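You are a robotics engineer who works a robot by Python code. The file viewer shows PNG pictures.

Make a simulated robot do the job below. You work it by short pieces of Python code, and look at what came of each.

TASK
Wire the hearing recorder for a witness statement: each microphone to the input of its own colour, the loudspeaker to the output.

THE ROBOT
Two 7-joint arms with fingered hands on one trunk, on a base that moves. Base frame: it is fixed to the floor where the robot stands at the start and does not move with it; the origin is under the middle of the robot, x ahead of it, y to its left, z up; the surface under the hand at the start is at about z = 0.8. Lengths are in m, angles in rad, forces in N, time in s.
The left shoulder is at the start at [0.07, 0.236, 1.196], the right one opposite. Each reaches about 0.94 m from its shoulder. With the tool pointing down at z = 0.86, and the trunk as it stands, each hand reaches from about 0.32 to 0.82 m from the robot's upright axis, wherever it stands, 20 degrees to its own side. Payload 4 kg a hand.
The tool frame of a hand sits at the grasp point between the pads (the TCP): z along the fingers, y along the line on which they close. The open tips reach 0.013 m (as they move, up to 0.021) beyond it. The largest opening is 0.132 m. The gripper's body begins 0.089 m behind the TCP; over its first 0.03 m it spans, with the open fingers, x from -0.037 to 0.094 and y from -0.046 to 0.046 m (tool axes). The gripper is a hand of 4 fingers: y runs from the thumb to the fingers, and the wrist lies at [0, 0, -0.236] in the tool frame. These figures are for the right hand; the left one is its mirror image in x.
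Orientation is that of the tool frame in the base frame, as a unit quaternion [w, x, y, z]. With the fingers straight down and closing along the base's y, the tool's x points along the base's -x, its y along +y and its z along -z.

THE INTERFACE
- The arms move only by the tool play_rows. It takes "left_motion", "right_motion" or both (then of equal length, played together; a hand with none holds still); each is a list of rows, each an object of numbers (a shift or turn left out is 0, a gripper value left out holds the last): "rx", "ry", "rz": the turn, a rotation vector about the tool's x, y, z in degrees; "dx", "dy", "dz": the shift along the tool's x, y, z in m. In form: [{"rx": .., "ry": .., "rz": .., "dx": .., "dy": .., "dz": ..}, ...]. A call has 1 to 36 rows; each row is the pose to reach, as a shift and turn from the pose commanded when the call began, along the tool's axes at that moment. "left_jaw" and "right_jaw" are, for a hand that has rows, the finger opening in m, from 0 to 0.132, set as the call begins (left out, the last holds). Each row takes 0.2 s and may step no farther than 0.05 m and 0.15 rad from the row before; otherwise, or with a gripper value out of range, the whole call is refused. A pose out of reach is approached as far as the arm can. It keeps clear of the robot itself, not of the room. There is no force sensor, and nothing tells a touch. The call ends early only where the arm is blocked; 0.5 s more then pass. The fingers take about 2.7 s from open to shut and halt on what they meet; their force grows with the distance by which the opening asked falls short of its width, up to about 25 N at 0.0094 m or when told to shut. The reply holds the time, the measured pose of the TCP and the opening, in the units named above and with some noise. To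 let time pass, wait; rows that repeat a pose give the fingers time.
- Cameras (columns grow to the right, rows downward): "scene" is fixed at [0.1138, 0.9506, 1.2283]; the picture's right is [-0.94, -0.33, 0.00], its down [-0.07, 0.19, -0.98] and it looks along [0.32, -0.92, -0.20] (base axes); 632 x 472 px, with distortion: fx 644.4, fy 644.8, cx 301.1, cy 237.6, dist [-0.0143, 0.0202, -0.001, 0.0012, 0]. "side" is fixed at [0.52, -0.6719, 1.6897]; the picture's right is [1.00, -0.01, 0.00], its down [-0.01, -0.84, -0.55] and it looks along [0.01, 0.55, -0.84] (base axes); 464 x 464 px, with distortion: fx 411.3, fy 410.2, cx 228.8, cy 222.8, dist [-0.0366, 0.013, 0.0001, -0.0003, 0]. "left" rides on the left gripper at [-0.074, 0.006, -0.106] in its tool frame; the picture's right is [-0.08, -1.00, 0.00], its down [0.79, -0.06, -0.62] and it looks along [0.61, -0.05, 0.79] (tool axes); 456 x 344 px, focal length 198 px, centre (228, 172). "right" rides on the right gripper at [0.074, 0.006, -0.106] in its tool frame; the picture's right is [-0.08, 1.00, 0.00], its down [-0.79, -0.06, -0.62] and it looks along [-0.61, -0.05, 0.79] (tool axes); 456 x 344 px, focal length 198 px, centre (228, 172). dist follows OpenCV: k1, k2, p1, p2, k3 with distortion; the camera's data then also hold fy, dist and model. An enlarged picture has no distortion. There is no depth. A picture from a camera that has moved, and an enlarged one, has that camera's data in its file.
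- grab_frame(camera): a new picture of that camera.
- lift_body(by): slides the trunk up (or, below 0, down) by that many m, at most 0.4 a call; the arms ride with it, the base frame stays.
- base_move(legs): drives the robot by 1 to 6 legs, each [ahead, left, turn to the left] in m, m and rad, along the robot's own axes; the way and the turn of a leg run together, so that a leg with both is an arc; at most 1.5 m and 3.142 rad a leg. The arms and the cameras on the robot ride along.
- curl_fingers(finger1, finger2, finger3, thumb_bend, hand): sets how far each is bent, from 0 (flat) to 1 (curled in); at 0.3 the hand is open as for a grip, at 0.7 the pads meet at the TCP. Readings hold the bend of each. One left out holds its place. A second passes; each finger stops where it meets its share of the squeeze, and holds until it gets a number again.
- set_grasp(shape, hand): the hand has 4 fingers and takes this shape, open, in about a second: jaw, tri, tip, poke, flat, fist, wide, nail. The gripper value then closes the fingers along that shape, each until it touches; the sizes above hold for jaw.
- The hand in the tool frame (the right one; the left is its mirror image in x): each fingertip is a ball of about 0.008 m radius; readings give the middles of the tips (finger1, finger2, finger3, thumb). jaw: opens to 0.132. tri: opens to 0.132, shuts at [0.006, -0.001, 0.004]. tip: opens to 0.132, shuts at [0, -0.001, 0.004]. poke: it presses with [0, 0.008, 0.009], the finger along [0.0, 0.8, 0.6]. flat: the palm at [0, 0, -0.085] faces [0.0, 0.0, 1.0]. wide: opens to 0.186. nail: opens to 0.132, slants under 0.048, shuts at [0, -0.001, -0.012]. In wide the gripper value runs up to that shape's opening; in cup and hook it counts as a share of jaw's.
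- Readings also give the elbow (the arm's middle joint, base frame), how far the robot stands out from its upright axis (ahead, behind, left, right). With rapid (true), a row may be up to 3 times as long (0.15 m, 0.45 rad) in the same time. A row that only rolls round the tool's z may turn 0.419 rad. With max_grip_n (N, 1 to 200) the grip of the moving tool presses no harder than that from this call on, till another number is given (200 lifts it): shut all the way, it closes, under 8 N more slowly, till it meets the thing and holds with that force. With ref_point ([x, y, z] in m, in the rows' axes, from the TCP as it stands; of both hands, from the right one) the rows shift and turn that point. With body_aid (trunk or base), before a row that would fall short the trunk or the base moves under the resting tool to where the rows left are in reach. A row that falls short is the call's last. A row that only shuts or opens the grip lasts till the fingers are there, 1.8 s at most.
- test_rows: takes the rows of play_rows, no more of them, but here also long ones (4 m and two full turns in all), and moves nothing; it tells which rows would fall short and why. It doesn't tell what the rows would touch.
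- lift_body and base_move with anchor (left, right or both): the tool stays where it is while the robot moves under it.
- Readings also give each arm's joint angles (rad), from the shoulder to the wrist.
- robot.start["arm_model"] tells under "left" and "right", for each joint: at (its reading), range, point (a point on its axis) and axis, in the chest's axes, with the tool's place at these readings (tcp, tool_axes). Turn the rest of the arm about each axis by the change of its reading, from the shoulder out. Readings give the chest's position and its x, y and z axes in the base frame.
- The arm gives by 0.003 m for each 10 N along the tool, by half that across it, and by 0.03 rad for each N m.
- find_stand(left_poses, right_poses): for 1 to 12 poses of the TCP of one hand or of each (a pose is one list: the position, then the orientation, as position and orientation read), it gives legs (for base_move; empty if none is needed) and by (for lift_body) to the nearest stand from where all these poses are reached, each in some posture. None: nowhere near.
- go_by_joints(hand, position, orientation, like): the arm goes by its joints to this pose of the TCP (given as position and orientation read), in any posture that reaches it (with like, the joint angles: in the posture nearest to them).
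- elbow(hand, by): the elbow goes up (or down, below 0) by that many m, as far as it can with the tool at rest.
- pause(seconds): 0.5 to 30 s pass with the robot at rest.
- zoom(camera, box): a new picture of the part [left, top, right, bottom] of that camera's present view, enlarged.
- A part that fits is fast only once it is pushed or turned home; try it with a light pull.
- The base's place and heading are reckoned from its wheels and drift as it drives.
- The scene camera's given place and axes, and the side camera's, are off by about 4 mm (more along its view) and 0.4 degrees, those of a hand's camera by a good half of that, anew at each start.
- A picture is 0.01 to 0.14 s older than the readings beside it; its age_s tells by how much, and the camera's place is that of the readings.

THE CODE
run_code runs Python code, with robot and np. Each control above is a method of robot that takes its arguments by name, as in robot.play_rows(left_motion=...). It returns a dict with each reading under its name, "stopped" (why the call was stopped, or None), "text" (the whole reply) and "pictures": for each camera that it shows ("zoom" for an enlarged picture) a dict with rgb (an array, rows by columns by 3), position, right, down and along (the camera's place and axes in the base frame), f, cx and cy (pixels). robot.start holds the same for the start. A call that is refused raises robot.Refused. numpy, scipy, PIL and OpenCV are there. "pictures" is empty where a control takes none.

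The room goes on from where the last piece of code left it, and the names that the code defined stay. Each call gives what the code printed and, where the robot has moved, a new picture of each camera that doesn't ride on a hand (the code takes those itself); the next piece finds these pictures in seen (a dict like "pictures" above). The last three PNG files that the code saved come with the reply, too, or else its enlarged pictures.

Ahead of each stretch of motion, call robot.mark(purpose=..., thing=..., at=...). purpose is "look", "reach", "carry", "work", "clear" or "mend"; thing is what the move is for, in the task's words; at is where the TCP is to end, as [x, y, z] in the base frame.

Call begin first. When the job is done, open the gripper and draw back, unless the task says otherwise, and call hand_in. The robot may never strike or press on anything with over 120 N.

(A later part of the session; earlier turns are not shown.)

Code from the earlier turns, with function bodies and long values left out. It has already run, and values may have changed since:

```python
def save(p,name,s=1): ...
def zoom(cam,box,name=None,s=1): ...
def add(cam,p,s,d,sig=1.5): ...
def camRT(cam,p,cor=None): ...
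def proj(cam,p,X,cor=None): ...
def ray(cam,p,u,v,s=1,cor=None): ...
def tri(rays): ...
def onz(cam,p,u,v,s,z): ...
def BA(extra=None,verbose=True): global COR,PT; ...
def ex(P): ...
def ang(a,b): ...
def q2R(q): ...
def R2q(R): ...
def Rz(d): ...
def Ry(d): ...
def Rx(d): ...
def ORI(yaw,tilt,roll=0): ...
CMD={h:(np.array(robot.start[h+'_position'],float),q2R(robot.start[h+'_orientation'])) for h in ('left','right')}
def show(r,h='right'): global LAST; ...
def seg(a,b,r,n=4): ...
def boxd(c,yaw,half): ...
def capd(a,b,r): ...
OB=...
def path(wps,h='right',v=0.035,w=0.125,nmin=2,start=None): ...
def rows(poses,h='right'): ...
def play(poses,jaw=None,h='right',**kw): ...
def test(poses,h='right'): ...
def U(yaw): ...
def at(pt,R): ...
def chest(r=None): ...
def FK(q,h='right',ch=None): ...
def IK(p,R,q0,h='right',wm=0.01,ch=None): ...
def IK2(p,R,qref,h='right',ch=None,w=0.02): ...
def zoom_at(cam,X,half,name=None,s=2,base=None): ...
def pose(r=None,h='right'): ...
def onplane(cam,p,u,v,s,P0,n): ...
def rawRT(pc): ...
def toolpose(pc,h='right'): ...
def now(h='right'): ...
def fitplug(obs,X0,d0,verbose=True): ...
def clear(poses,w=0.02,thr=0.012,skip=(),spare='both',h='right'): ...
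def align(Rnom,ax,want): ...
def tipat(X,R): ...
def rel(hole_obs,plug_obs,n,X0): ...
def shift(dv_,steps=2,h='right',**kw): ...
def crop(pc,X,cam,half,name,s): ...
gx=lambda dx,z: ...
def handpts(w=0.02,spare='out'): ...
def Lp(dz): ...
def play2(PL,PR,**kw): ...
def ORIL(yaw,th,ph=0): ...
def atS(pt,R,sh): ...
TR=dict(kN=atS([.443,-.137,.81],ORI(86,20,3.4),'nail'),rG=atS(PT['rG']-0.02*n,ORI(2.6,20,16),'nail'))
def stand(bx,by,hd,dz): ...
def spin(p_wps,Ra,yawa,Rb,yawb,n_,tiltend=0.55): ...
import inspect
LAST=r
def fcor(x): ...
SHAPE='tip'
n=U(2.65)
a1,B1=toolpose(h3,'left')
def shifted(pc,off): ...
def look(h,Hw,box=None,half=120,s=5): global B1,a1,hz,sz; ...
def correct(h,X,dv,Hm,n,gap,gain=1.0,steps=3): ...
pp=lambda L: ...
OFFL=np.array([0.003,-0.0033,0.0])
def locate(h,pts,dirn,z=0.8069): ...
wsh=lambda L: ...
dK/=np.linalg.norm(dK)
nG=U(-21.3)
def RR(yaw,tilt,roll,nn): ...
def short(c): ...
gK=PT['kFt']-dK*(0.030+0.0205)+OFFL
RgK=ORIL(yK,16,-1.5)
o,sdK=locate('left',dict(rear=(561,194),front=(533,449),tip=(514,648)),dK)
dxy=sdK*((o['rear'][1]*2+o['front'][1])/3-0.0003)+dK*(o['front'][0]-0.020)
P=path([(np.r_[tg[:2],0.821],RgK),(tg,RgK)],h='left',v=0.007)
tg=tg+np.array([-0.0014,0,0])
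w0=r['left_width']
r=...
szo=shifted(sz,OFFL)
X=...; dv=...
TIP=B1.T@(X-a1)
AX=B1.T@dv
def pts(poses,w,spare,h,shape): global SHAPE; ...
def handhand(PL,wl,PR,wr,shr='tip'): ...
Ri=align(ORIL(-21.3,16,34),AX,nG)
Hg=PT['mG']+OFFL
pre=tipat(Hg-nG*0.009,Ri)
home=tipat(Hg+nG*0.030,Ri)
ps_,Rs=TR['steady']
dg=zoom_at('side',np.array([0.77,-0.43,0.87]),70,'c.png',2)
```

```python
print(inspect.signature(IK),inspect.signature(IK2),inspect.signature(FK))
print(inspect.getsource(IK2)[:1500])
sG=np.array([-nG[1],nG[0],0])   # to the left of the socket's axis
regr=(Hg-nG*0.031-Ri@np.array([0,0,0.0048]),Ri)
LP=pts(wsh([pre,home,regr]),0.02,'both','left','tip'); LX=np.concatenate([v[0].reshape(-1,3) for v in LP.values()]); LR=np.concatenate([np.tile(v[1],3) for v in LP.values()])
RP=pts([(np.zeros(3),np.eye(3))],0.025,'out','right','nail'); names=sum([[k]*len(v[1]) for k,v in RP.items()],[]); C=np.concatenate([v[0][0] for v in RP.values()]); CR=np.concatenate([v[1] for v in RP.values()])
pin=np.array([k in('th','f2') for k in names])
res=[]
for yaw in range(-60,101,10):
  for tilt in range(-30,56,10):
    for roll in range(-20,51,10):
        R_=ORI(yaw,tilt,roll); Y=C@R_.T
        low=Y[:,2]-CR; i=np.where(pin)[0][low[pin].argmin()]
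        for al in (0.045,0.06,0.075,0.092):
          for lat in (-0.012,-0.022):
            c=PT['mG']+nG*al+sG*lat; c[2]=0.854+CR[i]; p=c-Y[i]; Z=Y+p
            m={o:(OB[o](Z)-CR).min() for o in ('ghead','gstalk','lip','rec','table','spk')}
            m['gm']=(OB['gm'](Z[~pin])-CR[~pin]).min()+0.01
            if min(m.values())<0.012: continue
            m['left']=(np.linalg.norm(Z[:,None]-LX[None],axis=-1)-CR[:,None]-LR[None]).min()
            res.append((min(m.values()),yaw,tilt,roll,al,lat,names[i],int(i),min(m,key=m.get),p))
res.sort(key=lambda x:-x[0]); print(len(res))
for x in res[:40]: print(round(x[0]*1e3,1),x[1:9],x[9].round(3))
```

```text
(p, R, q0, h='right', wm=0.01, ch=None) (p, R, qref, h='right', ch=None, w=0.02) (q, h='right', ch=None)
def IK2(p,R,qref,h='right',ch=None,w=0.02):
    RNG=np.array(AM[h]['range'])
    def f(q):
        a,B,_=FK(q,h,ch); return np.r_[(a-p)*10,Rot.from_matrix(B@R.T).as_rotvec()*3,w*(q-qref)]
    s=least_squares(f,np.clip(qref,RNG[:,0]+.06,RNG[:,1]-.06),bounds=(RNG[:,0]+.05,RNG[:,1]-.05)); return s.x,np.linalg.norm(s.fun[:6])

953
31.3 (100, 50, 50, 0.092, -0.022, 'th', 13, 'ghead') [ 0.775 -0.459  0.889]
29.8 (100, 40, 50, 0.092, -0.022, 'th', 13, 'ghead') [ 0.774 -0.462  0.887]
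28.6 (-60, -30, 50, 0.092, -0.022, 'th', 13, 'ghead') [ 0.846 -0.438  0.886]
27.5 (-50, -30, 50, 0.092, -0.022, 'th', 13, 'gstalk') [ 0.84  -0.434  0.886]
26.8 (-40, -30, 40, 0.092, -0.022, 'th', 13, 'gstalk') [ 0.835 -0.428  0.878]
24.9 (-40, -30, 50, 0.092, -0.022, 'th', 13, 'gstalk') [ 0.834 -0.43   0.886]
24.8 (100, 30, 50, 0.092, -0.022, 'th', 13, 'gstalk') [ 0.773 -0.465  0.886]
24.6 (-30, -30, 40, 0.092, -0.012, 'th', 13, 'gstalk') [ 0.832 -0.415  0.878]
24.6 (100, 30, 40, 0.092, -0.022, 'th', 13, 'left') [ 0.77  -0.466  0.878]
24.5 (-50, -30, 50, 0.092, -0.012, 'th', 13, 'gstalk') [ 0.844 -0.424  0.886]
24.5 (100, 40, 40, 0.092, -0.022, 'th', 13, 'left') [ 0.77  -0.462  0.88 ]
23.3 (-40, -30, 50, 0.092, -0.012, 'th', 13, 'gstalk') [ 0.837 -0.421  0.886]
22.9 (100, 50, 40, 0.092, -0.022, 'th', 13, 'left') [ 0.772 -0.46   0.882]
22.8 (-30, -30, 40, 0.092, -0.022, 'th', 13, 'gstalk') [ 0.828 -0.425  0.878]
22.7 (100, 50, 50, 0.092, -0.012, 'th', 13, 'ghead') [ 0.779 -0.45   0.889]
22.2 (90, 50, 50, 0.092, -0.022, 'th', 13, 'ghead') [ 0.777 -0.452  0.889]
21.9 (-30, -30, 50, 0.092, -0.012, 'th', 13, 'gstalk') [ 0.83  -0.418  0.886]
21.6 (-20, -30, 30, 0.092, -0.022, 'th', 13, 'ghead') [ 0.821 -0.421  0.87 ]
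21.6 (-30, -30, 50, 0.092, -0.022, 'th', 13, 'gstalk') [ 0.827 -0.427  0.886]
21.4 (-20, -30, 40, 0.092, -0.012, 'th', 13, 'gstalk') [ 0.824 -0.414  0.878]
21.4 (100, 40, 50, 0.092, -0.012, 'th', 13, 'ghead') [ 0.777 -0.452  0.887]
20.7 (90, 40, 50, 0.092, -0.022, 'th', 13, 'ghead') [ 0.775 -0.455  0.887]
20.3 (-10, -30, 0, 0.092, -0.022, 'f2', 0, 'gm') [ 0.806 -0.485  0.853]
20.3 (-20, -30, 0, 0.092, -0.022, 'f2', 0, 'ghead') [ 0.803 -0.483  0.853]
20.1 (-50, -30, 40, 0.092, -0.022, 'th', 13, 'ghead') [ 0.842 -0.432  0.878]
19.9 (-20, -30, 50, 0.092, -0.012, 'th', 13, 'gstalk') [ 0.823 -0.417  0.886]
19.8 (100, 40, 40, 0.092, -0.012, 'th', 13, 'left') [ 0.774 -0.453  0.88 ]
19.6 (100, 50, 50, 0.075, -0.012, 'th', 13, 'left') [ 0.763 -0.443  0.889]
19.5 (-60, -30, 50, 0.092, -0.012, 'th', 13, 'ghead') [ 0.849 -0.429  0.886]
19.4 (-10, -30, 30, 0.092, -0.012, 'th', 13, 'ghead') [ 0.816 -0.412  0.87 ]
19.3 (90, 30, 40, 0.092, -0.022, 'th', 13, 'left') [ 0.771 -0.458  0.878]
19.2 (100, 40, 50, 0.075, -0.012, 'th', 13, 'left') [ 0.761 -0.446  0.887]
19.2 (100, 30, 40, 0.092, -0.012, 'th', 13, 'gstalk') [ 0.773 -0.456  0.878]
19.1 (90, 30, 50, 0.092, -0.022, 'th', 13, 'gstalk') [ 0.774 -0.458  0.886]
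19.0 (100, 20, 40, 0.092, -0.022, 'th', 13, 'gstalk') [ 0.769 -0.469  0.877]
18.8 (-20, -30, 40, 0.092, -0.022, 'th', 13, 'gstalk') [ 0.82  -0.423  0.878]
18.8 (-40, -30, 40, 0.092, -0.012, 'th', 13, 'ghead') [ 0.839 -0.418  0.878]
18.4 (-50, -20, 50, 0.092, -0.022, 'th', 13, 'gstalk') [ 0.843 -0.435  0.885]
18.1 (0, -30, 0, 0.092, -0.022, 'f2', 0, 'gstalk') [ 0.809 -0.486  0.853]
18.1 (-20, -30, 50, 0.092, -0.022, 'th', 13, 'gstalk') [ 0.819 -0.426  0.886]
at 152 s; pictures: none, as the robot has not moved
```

```python
chR=None
qR=np.array(LAST['right_joint angles'])
a_,B_,_=FK(qR,'right'); print(a_,LAST['right_position'])
def clr(Z,skipgm):
    m={o:(OB[o](Z)-CR).min() for o in ('ghead','gstalk','lip','rec','table','spk')}
    m['gm']=(OB['gm'](Z[~skipgm])-CR[~skipgm]).min()+0.008
    if min(m.values())<0.010: return m
    m['left']=(np.linalg.norm(Z[:,None]-LX[None],axis=-1)-CR[:,None]-LR[None]).min(); return m
res2=[]
spare=np.array([k in('f1','f3') for k in names])
for yaw in range(-60,101,10):
  for tilt in range(-20,41,5):
    for roll in range(-40,21,5):
        R_=ORI(yaw,tilt,roll); Y=C@R_.T; low=Y[:,2]-CR; i=np.where(spare)[0][low[spare].argmin()]
        for al in (0.04,0.055,0.07):
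          for lat in (-0.012,-0.022):
            c=PT['mG']+nG*al+sG*lat; c[2]=0.854+CR[i]; p=c-Y[i]; m=clr(Y+p,spare)
            if 'left' in m: res2.append((min(m.values()),yaw,tilt,roll,al,lat,names[i],int(i),min(m,key=m.get),p))
res2.sort(key=lambda x:-x[0]); print(len(res2))
for x in res2[:12]: print(round(x[0]*1e3,1),x[1:9],x[9].round(3))
print()
for x in [x for x in res2 if 0<=x[2]<=15 and -20<=x[1]<=20][:15]: print(round(x[0]*1e3,1),x[1:9],x[9].round(3))
print()
for x in [x for x in res if x[2]>=-10 and x[1]<=80][:15]: print(round(x[0]*1e3,1),x[1:9],x[9].round(3))
```

```text
[ 0.4876 -0.7923  0.9922] [0.4913, -0.793, 0.99]
8656
47.9 (-20, 0, -5, 0.07, -0.022, 'f1', 20, 'gm') [ 0.782 -0.565  0.858]
47.2 (-20, 0, -10, 0.07, -0.022, 'f1', 20, 'gstalk') [ 0.782 -0.565  0.867]
46.9 (-30, 0, -10, 0.07, -0.022, 'f1', 20, 'left') [ 0.764 -0.561  0.867]
46.6 (-20, 0, 0, 0.07, -0.022, 'f1', 20, 'gm') [ 0.782 -0.564  0.85 ]
46.6 (-20, 5, -10, 0.07, -0.022, 'f1', 20, 'left') [ 0.783 -0.565  0.869]
46.5 (-10, 10, -10, 0.07, -0.022, 'f1', 20, 'gm') [ 0.802 -0.565  0.872]
45.7 (-10, 5, -10, 0.07, -0.022, 'f1', 20, 'gm') [ 0.801 -0.565  0.869]
45.1 (-10, 10, -5, 0.07, -0.022, 'f1', 20, 'gm') [ 0.802 -0.565  0.863]
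45.0 (-10, 0, -10, 0.055, -0.022, 'f1', 20, 'gm') [ 0.786 -0.56   0.867]
45.0 (-10, 0, -10, 0.07, -0.022, 'f1', 20, 'gm') [ 0.8   -0.565  0.867]
44.8 (-20, 5, -5, 0.07, -0.022, 'f1', 20, 'left') [ 0.783 -0.565  0.861]
44.6 (-10, 15, 0, 0.07, -0.022, 'f1', 20, 'gm') [ 0.802 -0.565  0.856]

47.9 (-20, 0, -5, 0.07, -0.022, 'f1', 20, 'gm') [ 0.782 -0.565  0.858]
47.2 (-20, 0, -10, 0.07, -0.022, 'f1', 20, 'gstalk') [ 0.782 -0.565  0.867]
46.6 (-20, 0, 0, 0.07, -0.022, 'f1', 20, 'gm') [ 0.782 -0.564  0.85 ]
46.6 (-20, 5, -10, 0.07, -0.022, 'f1', 20, 'left') [ 0.783 -0.565  0.869]
46.5 (-10, 10, -10, 0.07, -0.022, 'f1', 20, 'gm') [ 0.802 -0.565  0.872]
45.7 (-10, 5, -10, 0.07, -0.022, 'f1', 20, 'gm') [ 0.801 -0.565  0.869]
45.1 (-10, 10, -5, 0.07, -0.022, 'f1', 20, 'gm') [ 0.802 -0.565  0.863]
45.0 (-10, 0, -10, 0.055, -0.022, 'f1', 20, 'gm') [ 0.786 -0.56   0.867]
45.0 (-10, 0, -10, 0.07, -0.022, 'f1', 20, 'gm') [ 0.8   -0.565  0.867]
44.8 (-20, 5, -5, 0.07, -0.022, 'f1', 20, 'left') [ 0.783 -0.565  0.861]
44.6 (-10, 15, 0, 0.07, -0.022, 'f1', 20, 'gm') [ 0.802 -0.565  0.856]
44.3 (-10, 5, -5, 0.07, -0.022, 'f1', 20, 'gm') [ 0.801 -0.565  0.861]
44.0 (-20, 5, 0, 0.07, -0.022, 'f1', 20, 'left') [ 0.783 -0.564  0.852]
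44.0 (-20, 5, 5, 0.07, -0.022, 'f1', 20, 'table') [ 0.783 -0.563  0.843]
43.8 (-10, 10, 0, 0.07, -0.022, 'f1', 20, 'gm') [ 0.802 -0.565  0.854]

15.6 (80, 30, 0, 0.092, -0.012, 'f2', 0, 'gm') [ 0.838 -0.456  0.853]
15.5 (80, 50, 50, 0.075, -0.022, 'th', 13, 'left') [ 0.765 -0.44   0.889]
15.2 (80, 30, 0, 0.092, -0.022, 'f2', 0, 'left') [ 0.834 -0.466  0.853]
15.0 (80, 40, 50, 0.075, -0.022, 'th', 13, 'left') [ 0.763 -0.442  0.887]
14.3 (80, 20, 0, 0.092, -0.022, 'f2', 0, 'left') [ 0.834 -0.467  0.852]
14.2 (80, 30, 50, 0.075, -0.022, 'th', 13, 'gstalk') [ 0.76  -0.445  0.886]
14.1 (80, 50, 50, 0.075, -0.012, 'th', 13, 'ghead') [ 0.769 -0.43   0.889]
13.9 (80, 40, -10, 0.075, -0.022, 'f2', 3, 'gm') [ 0.841 -0.459  0.859]
13.9 (80, 40, -10, 0.092, -0.022, 'f2', 3, 'gm') [ 0.857 -0.465  0.859]
13.7 (70, 50, 50, 0.075, -0.022, 'th', 13, 'ghead') [ 0.769 -0.434  0.889]
13.6 (80, 50, 50, 0.092, -0.022, 'th', 13, 'ghead') [ 0.781 -0.446  0.889]
13.5 (80, 40, 0, 0.092, -0.012, 'f2', 0, 'gm') [ 0.838 -0.455  0.854]
13.2 (80, 40, 0, 0.092, -0.022, 'f2', 0, 'left') [ 0.834 -0.464  0.854]
12.3 (80, 50, -10, 0.075, -0.022, 'f2', 3, 'gm') [ 0.841 -0.457  0.861]
12.3 (80, 50, -10, 0.092, -0.022, 'f2', 3, 'gm') [ 0.857 -0.463  0.861]
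at 152 s; pictures: none, as the robot has not moved
```

```python
OB['bplug']=capd(PT['rR']-n*0.002,PT['rR']-n*0.036,0.007) if 'capd' in globals() else None
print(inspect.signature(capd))
OFFR=np.array([0.002,-0.001,0.0])
Rs=ORI(-21.3,0,-4); ft=np.array([0.0,0.1028,-0.0122])
cpt=PT['mG']+nG*0.066+sG*-0.022+OFFR; cpt[2]=0.854+0.008
st=(cpt-Rs@ft,Rs); stp=(st[0]+[0,0,-0.011],Rs); print(st[0])
WR=[(np.array([0.66,-0.66,0.94]),ORI(-12,6,6)),(st[0]+[-0.005,-0.012,0.03],Rs),(st[0]+[0,0,0.006],Rs)]
WL=[(np.array([0.535,-0.175,0.895]),ORIL(70,16,2)),(np.array([0.635,-0.245,0.92]),ORIL(30,16,16)),(np.array([0.685,-0.345,0.905]),ORIL(-6,16,30)),(pre[0]+[0,0.004,0.028],Ri),pre]
PL=path(WL,h='left',v=0.030,w=0.105); PR=path(WR,h='right',v=0.03,w=0.1,nmin=len(PL))
print(len(PL),len(PR))
SHAPE='tip'; print('left',clear(wsh(PL),w=0.006,thr=0.02,h='left',spare='in'))
tips=np.array([p+R@TIP-OFFL for p,R in PL]); print('pin',{o:round(float(OB[o](tips).min()),4) for o in ('rec','gm','bplug','wplug')})
SHAPE='nail'; print('right',short(clear([(p-OFFR,R) for p,R in PR],w=0.025,thr=0.03,h='right',spare='out'))); SHAPE='tip'
print(handhand(PL,0.006,PR,0.025,'nail'),handhand([home],0.024,[st],0.025,'nail'))
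print(robot.test_rows(left_motion=rows(PL,'left'),right_motion=rows(PR,'right'))['text'][:600])
```

```text
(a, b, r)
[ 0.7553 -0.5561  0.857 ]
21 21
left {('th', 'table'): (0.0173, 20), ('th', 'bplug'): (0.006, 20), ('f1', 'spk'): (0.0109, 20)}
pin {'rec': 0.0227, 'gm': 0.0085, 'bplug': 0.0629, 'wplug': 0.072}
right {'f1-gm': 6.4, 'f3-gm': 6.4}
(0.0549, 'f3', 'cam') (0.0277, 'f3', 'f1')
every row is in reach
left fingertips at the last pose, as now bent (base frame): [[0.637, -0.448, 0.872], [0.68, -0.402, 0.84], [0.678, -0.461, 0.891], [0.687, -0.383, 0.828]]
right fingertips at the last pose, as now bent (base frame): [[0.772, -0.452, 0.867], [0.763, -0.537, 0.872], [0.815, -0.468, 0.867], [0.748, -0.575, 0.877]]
at 152 s; pictures: scene, side
```

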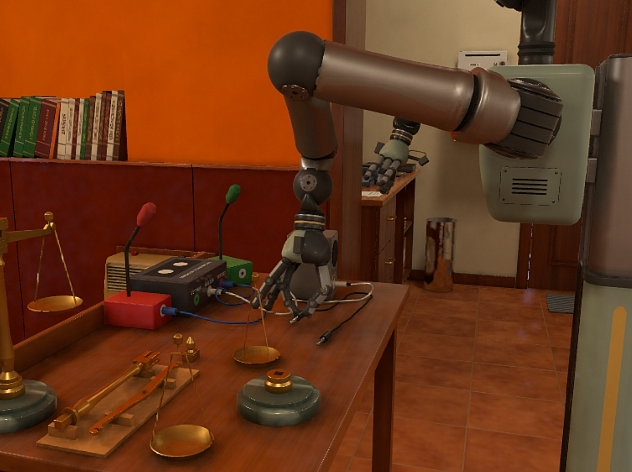

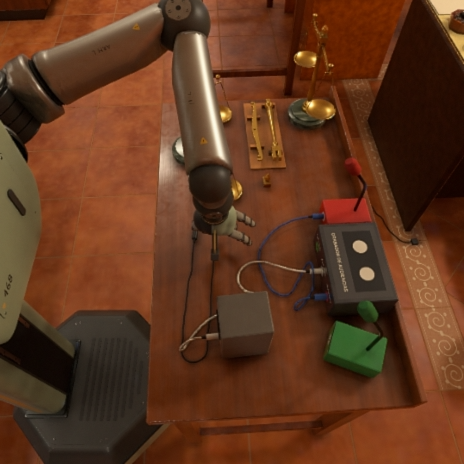

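```python
Rr=RR(-21.3,17,34,nG)
print('regrip',short(clear([(PT['mG']-nG*0.032-Rr@np.array([0,0,0.004]),Rr)],w=0.022,thr=0.015,h='left')),'home',short(clear(wsh([home]),w=0.006,thr=0.015,h='left',spare='in')))
robot.mark(purpose='carry',thing="black lead's plug to the green microphone",at=[float(x) for x in pre[0]])
r=play2(PL,PR)
look('left',PT['mG']-nG*0.015,box=[171,120,281,203]); dz=zoom_at('side',PT['mG']+nG*0.0,60,'c.png',2)
```

```text
regrip {'th-table': 11.0, 'th-rec': 15.0, 'th-bplug': 1.2, 'cam-spk': 13.7} home {'f2-gm': 12.6, 'th-rec': 7.2, 'th-gm': 11.5, 'th-bplug': 8.4}
t 157.4 stopped None pos [ 0.6814 -0.3897  0.8378] err mm [-2.56  1.82  0.98] rot err deg [0.18 0.02 0.01] w 0.0072
 bend [0.27, 0.69, 0.26, 0.68] tips [[-0.023, 0.077, 0.0033], [0.0003, 0.0092, 0.0049], [0.0233, 0.0783, 0.004], [0.0005, -0.0147, 0.004]] 
 q [1.662, 0.405, -2.124, 1.463, -0.396, 0.309, 0.935] elbow [0.4624, -0.0126, 1.2184] chest [0.0679, -0.3626, 1.203]
t 157.4 stopped None pos [ 0.756  -0.5564  0.8636] err mm [ 0.71 -0.32  0.6 ] rot err deg [ 0.25 -0.1  -0.04] w 0.0248
 bend [0.02, 0.68, 0.01, 0.52] tips [[0.0233, 0.1023, -0.0125], [0.0008, 0.0205, -0.0102], [-0.0225, 0.1033, -0.0118], [0.0002, -0.0209, -0.0126]] 
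 q [1.684, 0.087, -2.18, 0.658, -1.33, 0.499, 0.96] elbow [0.4809, -0.6063, 1.2258] chest [0.0679, -0.3626, 1.203]
tool [ 0.6833 -0.3911  0.8362] err [-0.69  0.46 -0.66] [-0.09 -0.01 -0.16]
at 157 s; pictures: scene, side, a.png, b.png, c.png
```

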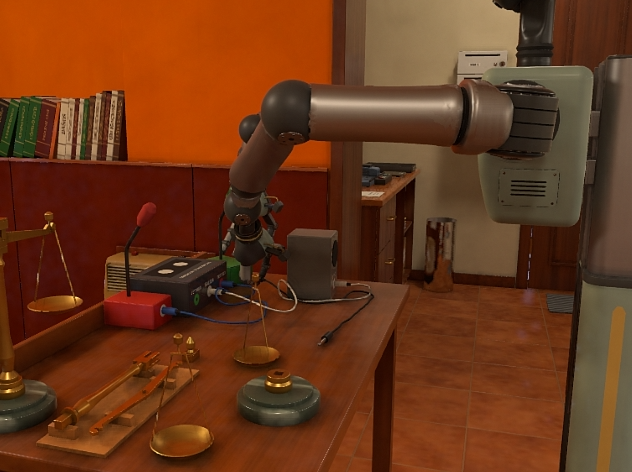

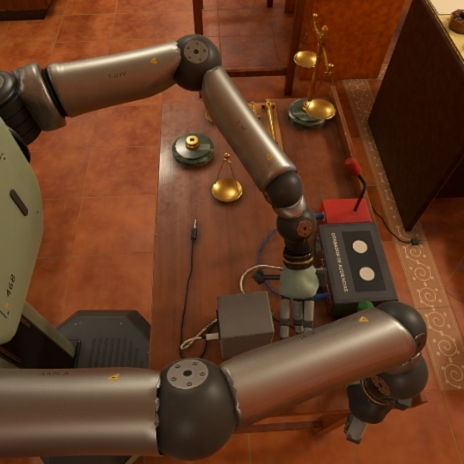

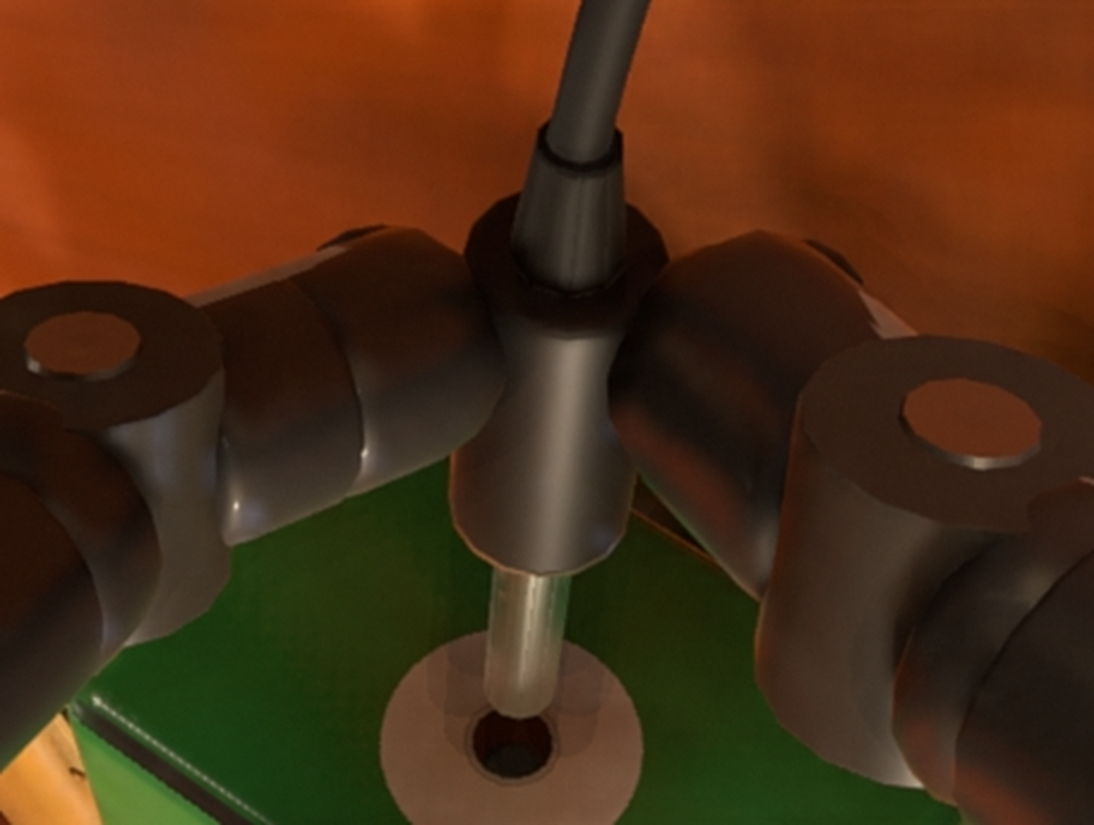

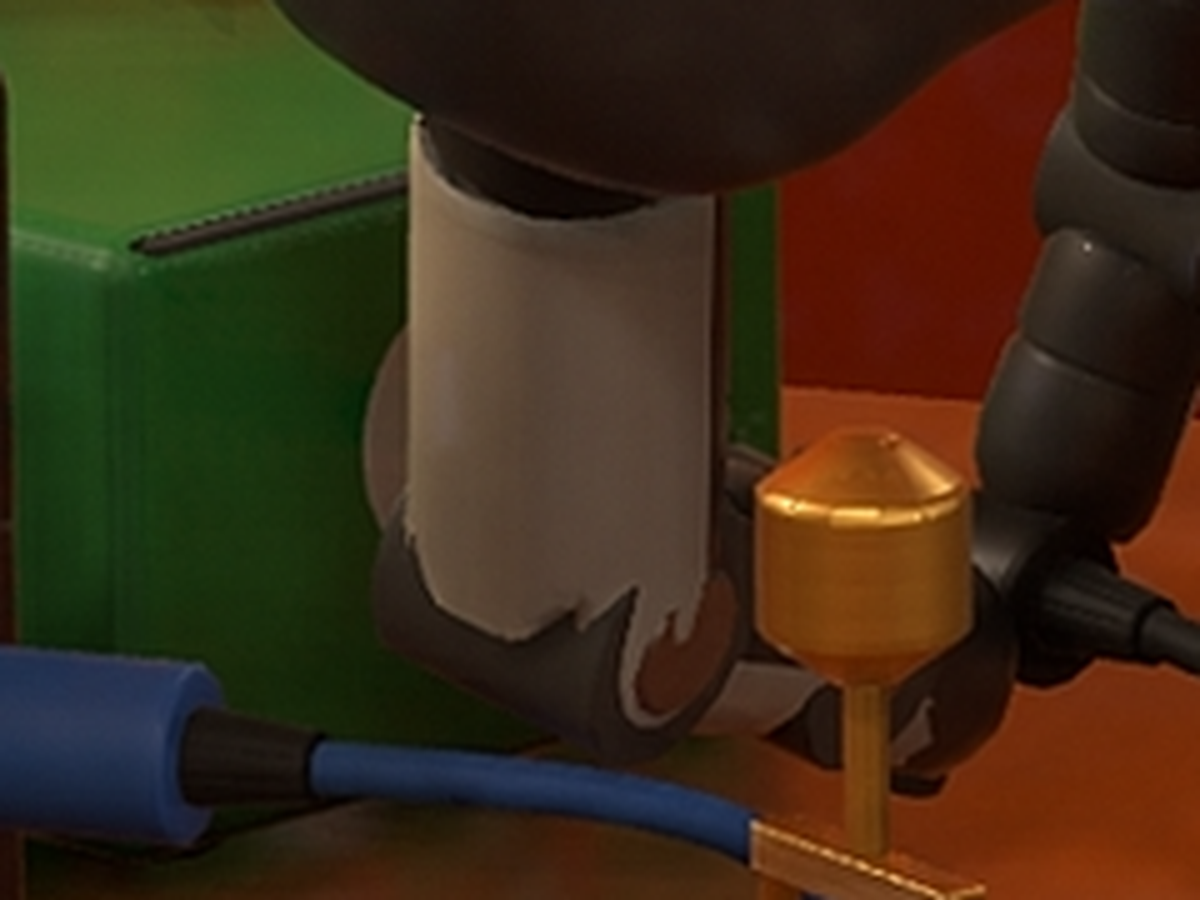

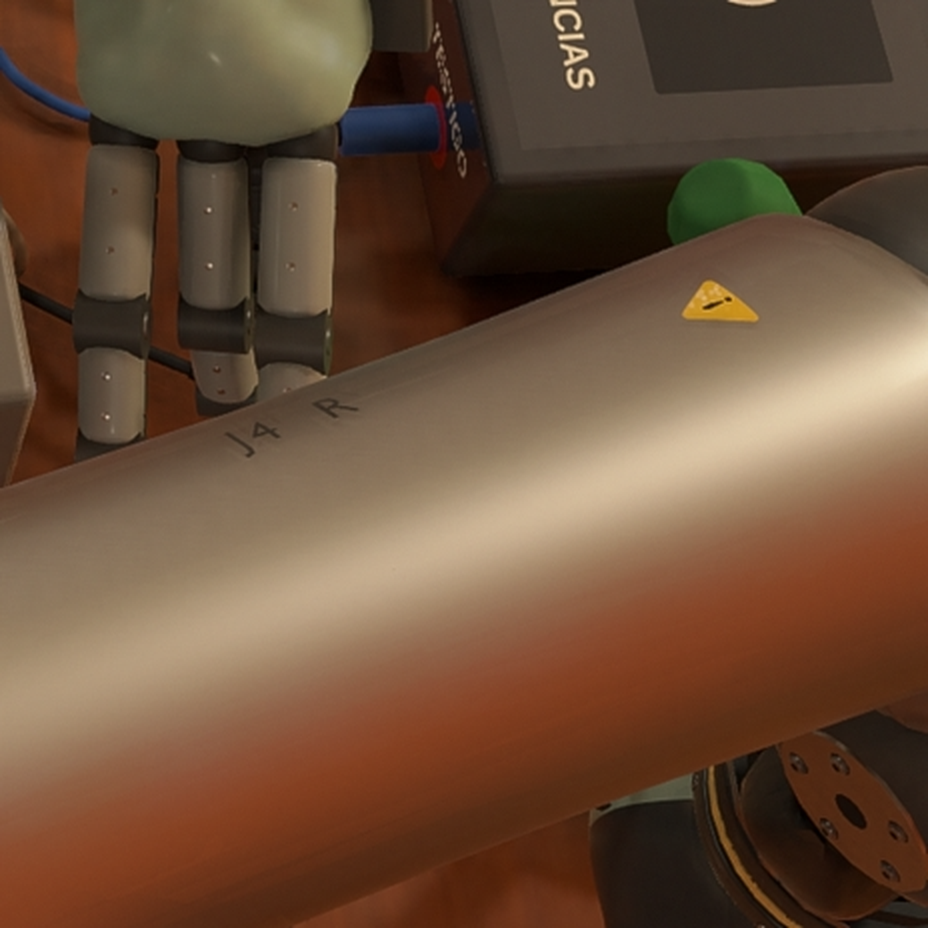

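```python
pr=robot.grab_frame(camera='right')['pictures']['right']; save(pr,'a.png',2.4)
print(proj('right',pr,PT['mG']+OFFR)*2.4)
rz=zoom_at('right',PT['mG']+OFFR-nG*0.025,60,'b.png',2.4,base=pr)
sw=zoom('scene',[200,220,400,370],'c.png',1.8)
```

```text
[1119.2079   33.1837]
at 157 s; pictures: a.png, b.png, c.png
```

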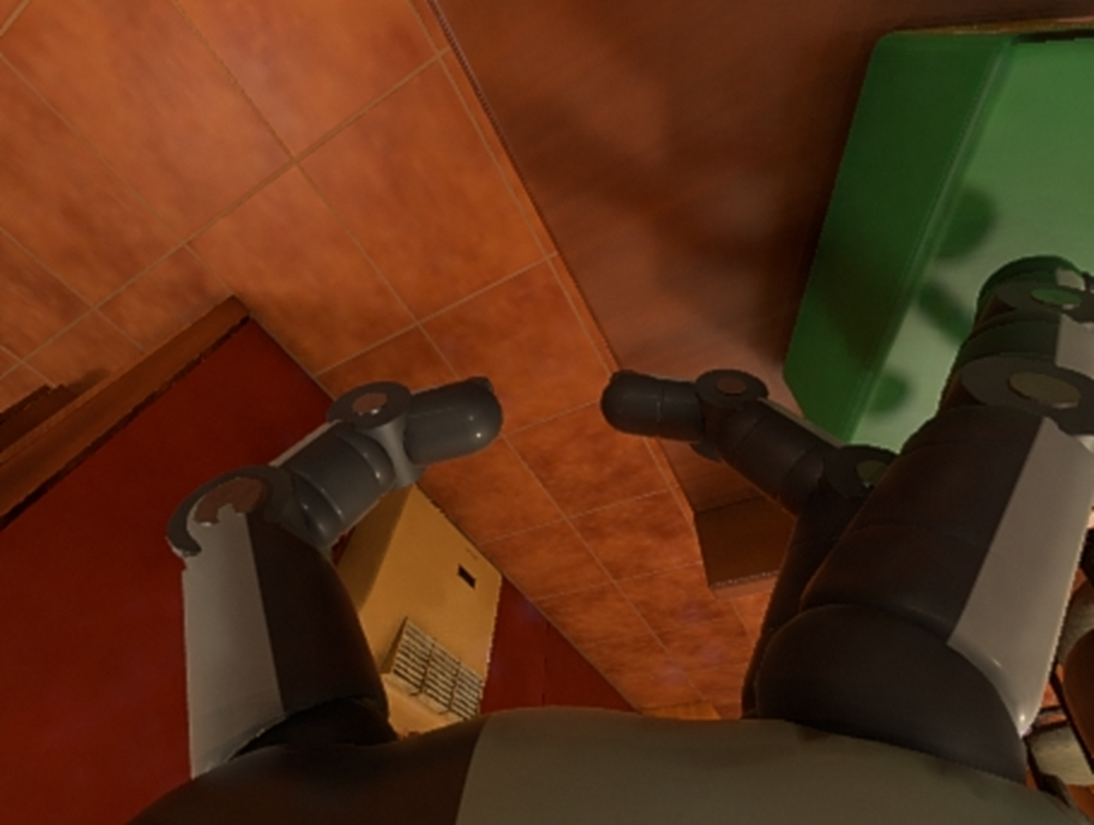

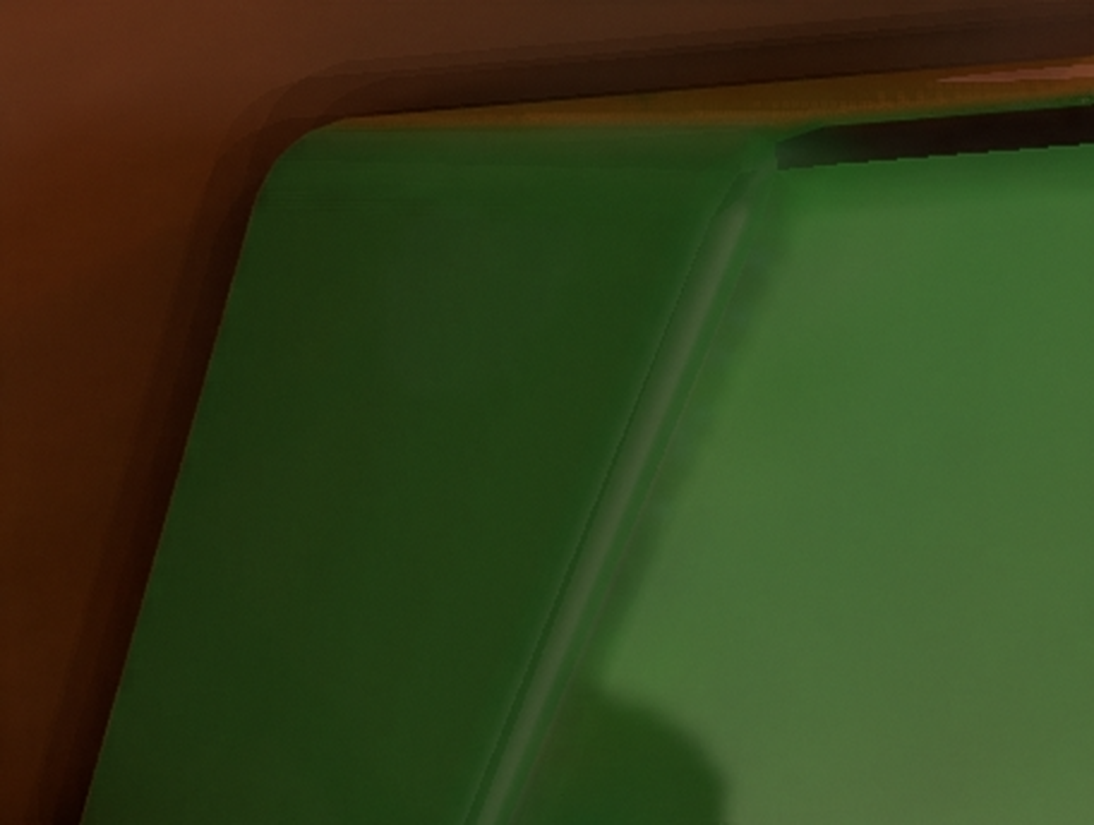

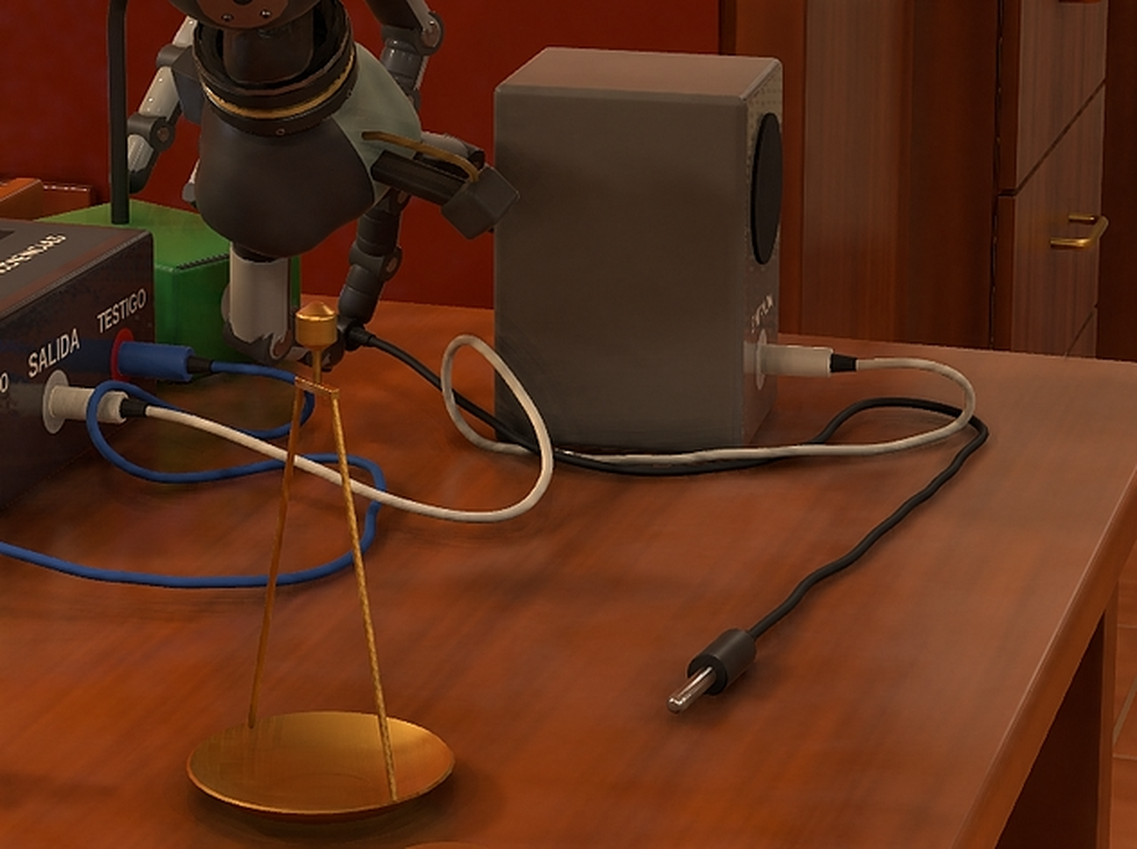

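```python
Xr=PT['rR']-n*0.02; sref=crop(zoom_at('scene',Xr,53),Xr,'scene',120,'x.png',5)
duv=np.array([977,140])-proj('scene',sref,PT['mG'])*5; print('scene miss',duv)
uvh=proj('scene',sz,PT['mG'])*5+duv; print(uvh)
szo=shifted(sz,OFFL)
Hm,X,dv=rel([('left',hz,512,745,2.4),('scene',szo,uvh[0],uvh[1],5)],
  [('left',hz,2.4,0.0594,567,264,3),('left',hz,2.4,0.030,542,507,5),('left',hz,2.4,0.001,521,691,4),('left',hz,2.4,0.0698,581,146,4),
   ('scene',szo,5,0.0698,1158,627,5),('scene',szo,5,0.0594,1060,602,8)],nG,Hg-nG*0.009)
print('TIP',B1.T@(X-a1),'AX',B1.T@dv)
save(sz,'b.png',5)
```

```text
scene miss [2.571  3.8664]
[473.1068 425.7274]
hole [ 0.7405 -0.4187  0.8309] [0.38 0.38]
tip [ 0.7343 -0.417   0.8291] yaw,pitch [-21.55   1.21] res [ 0.3 -0.3 -0.2  0.8  0.1 -0.3 -0.3  1.4  1.2  1.1  1.   0.5]
tip - hole mm: along -6.49 left -0.60 up -1.81
TIP [ 0.051  -0.0003  0.0267] AX [ 0.9521 -0.001   0.3058]
at 157 s; pictures: x.png, b.png
```

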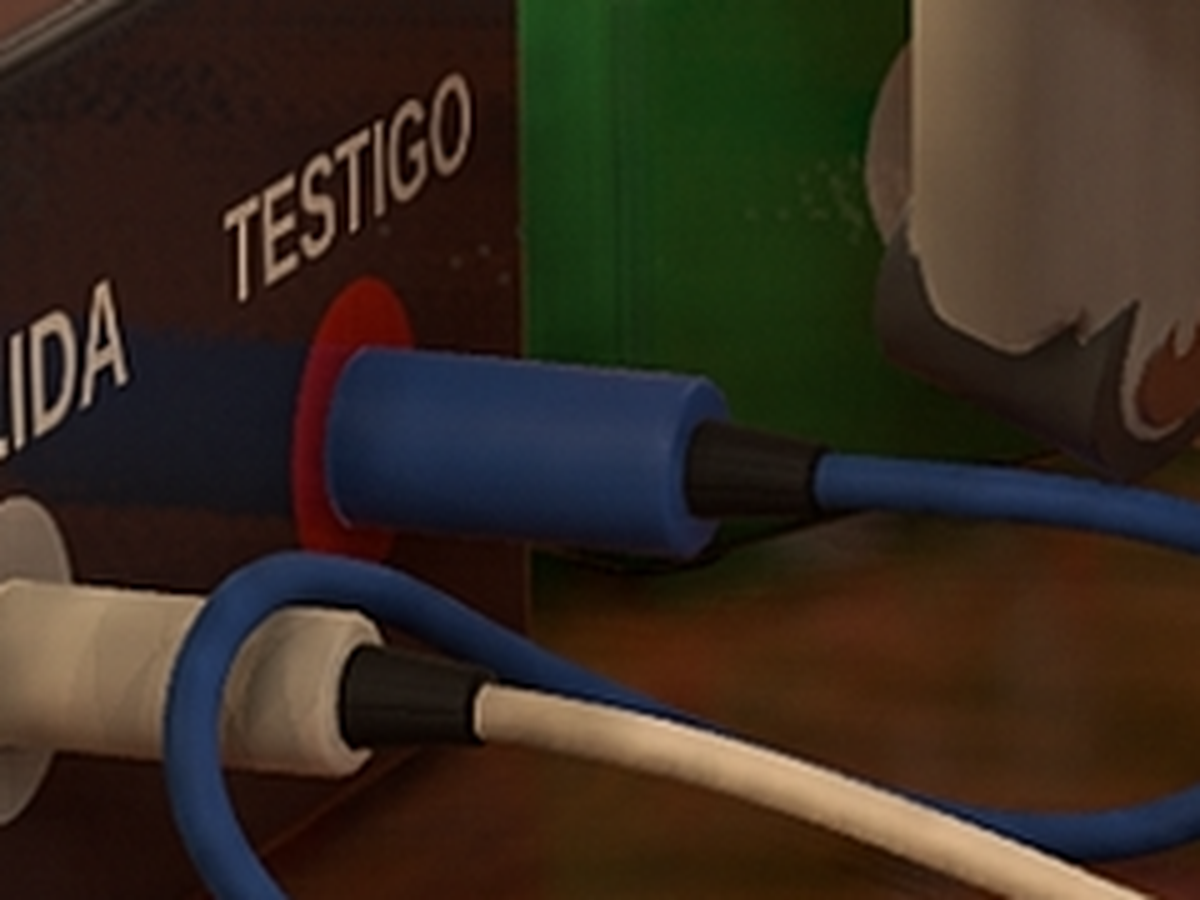

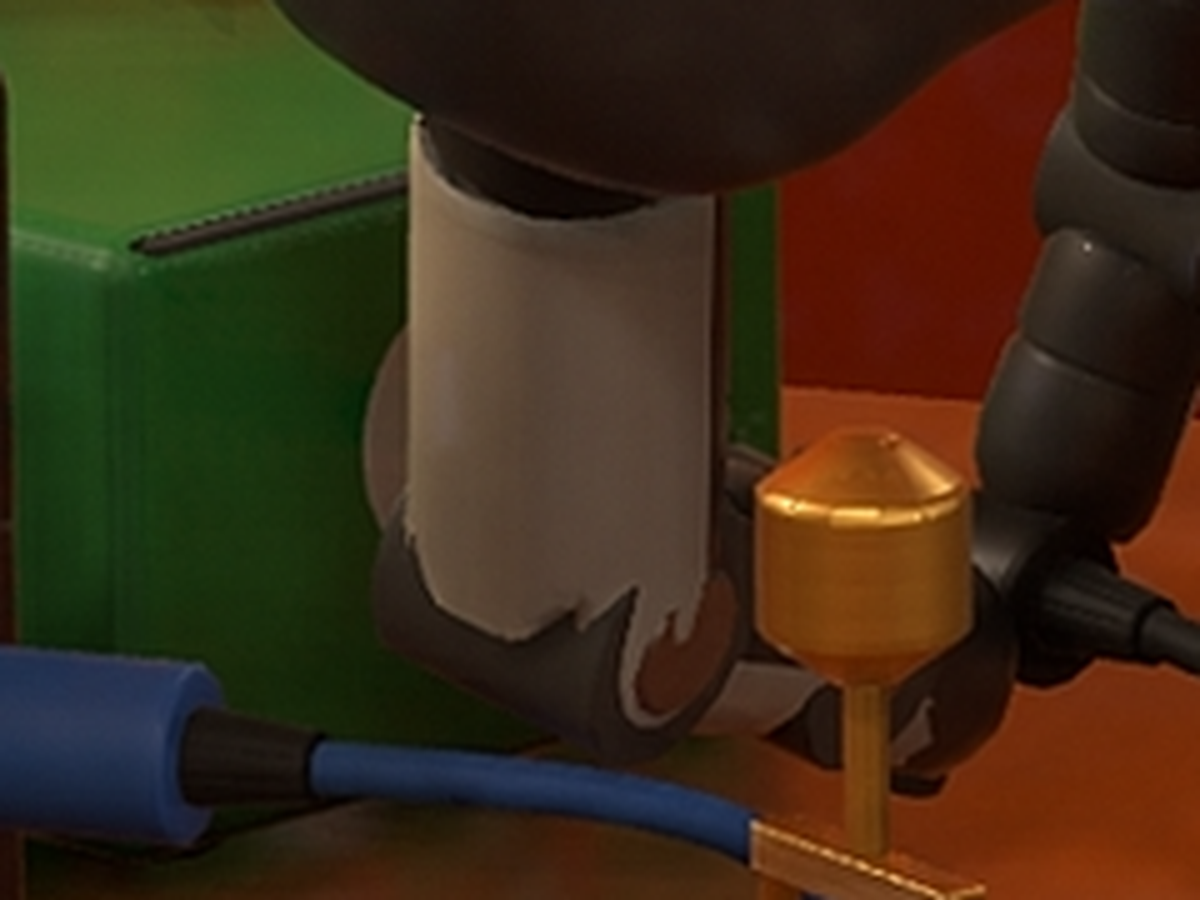

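```python
robot.mark(purpose='work',thing='green microphone, held down while it is plugged',at=[float(x) for x in st[0]])
r=play(path([(st[0]+[0,0,-0.010],Rs)],h='right',v=0.005),h='right')
look('left',PT['mG']-nG*0.015,box=[171,120,281,203])
pr=robot.grab_frame(camera='right')['pictures']['right']; save(pr,'c.png',2.4)
```

```text
t 158.9 stopped None pos [ 0.7576 -0.5561  0.8506] err mm [ 2.31 -0.02  3.6 ] rot err deg [ 1.52 -0.79  0.33] w 0.0252
 bend [0.0, 0.68, 0.0, 0.52] tips [[0.0233, 0.1038, -0.0127], [0.0008, 0.0205, -0.0102], [-0.0225, 0.1046, -0.013], [0.0002, -0.0209, -0.0126]] 
 q [1.66, 0.103, -2.164, 0.658, -1.297, 0.483, 0.956] elbow [0.4799, -0.6099, 1.2162] chest [0.0656, -0.3646, 1.2027]
tool [ 0.6835 -0.3913  0.8364] err [-0.51  0.25 -0.39] [ 0.06 -0.05 -0.29]
at 159 s; pictures: scene, side, a.png, b.png, c.png
```

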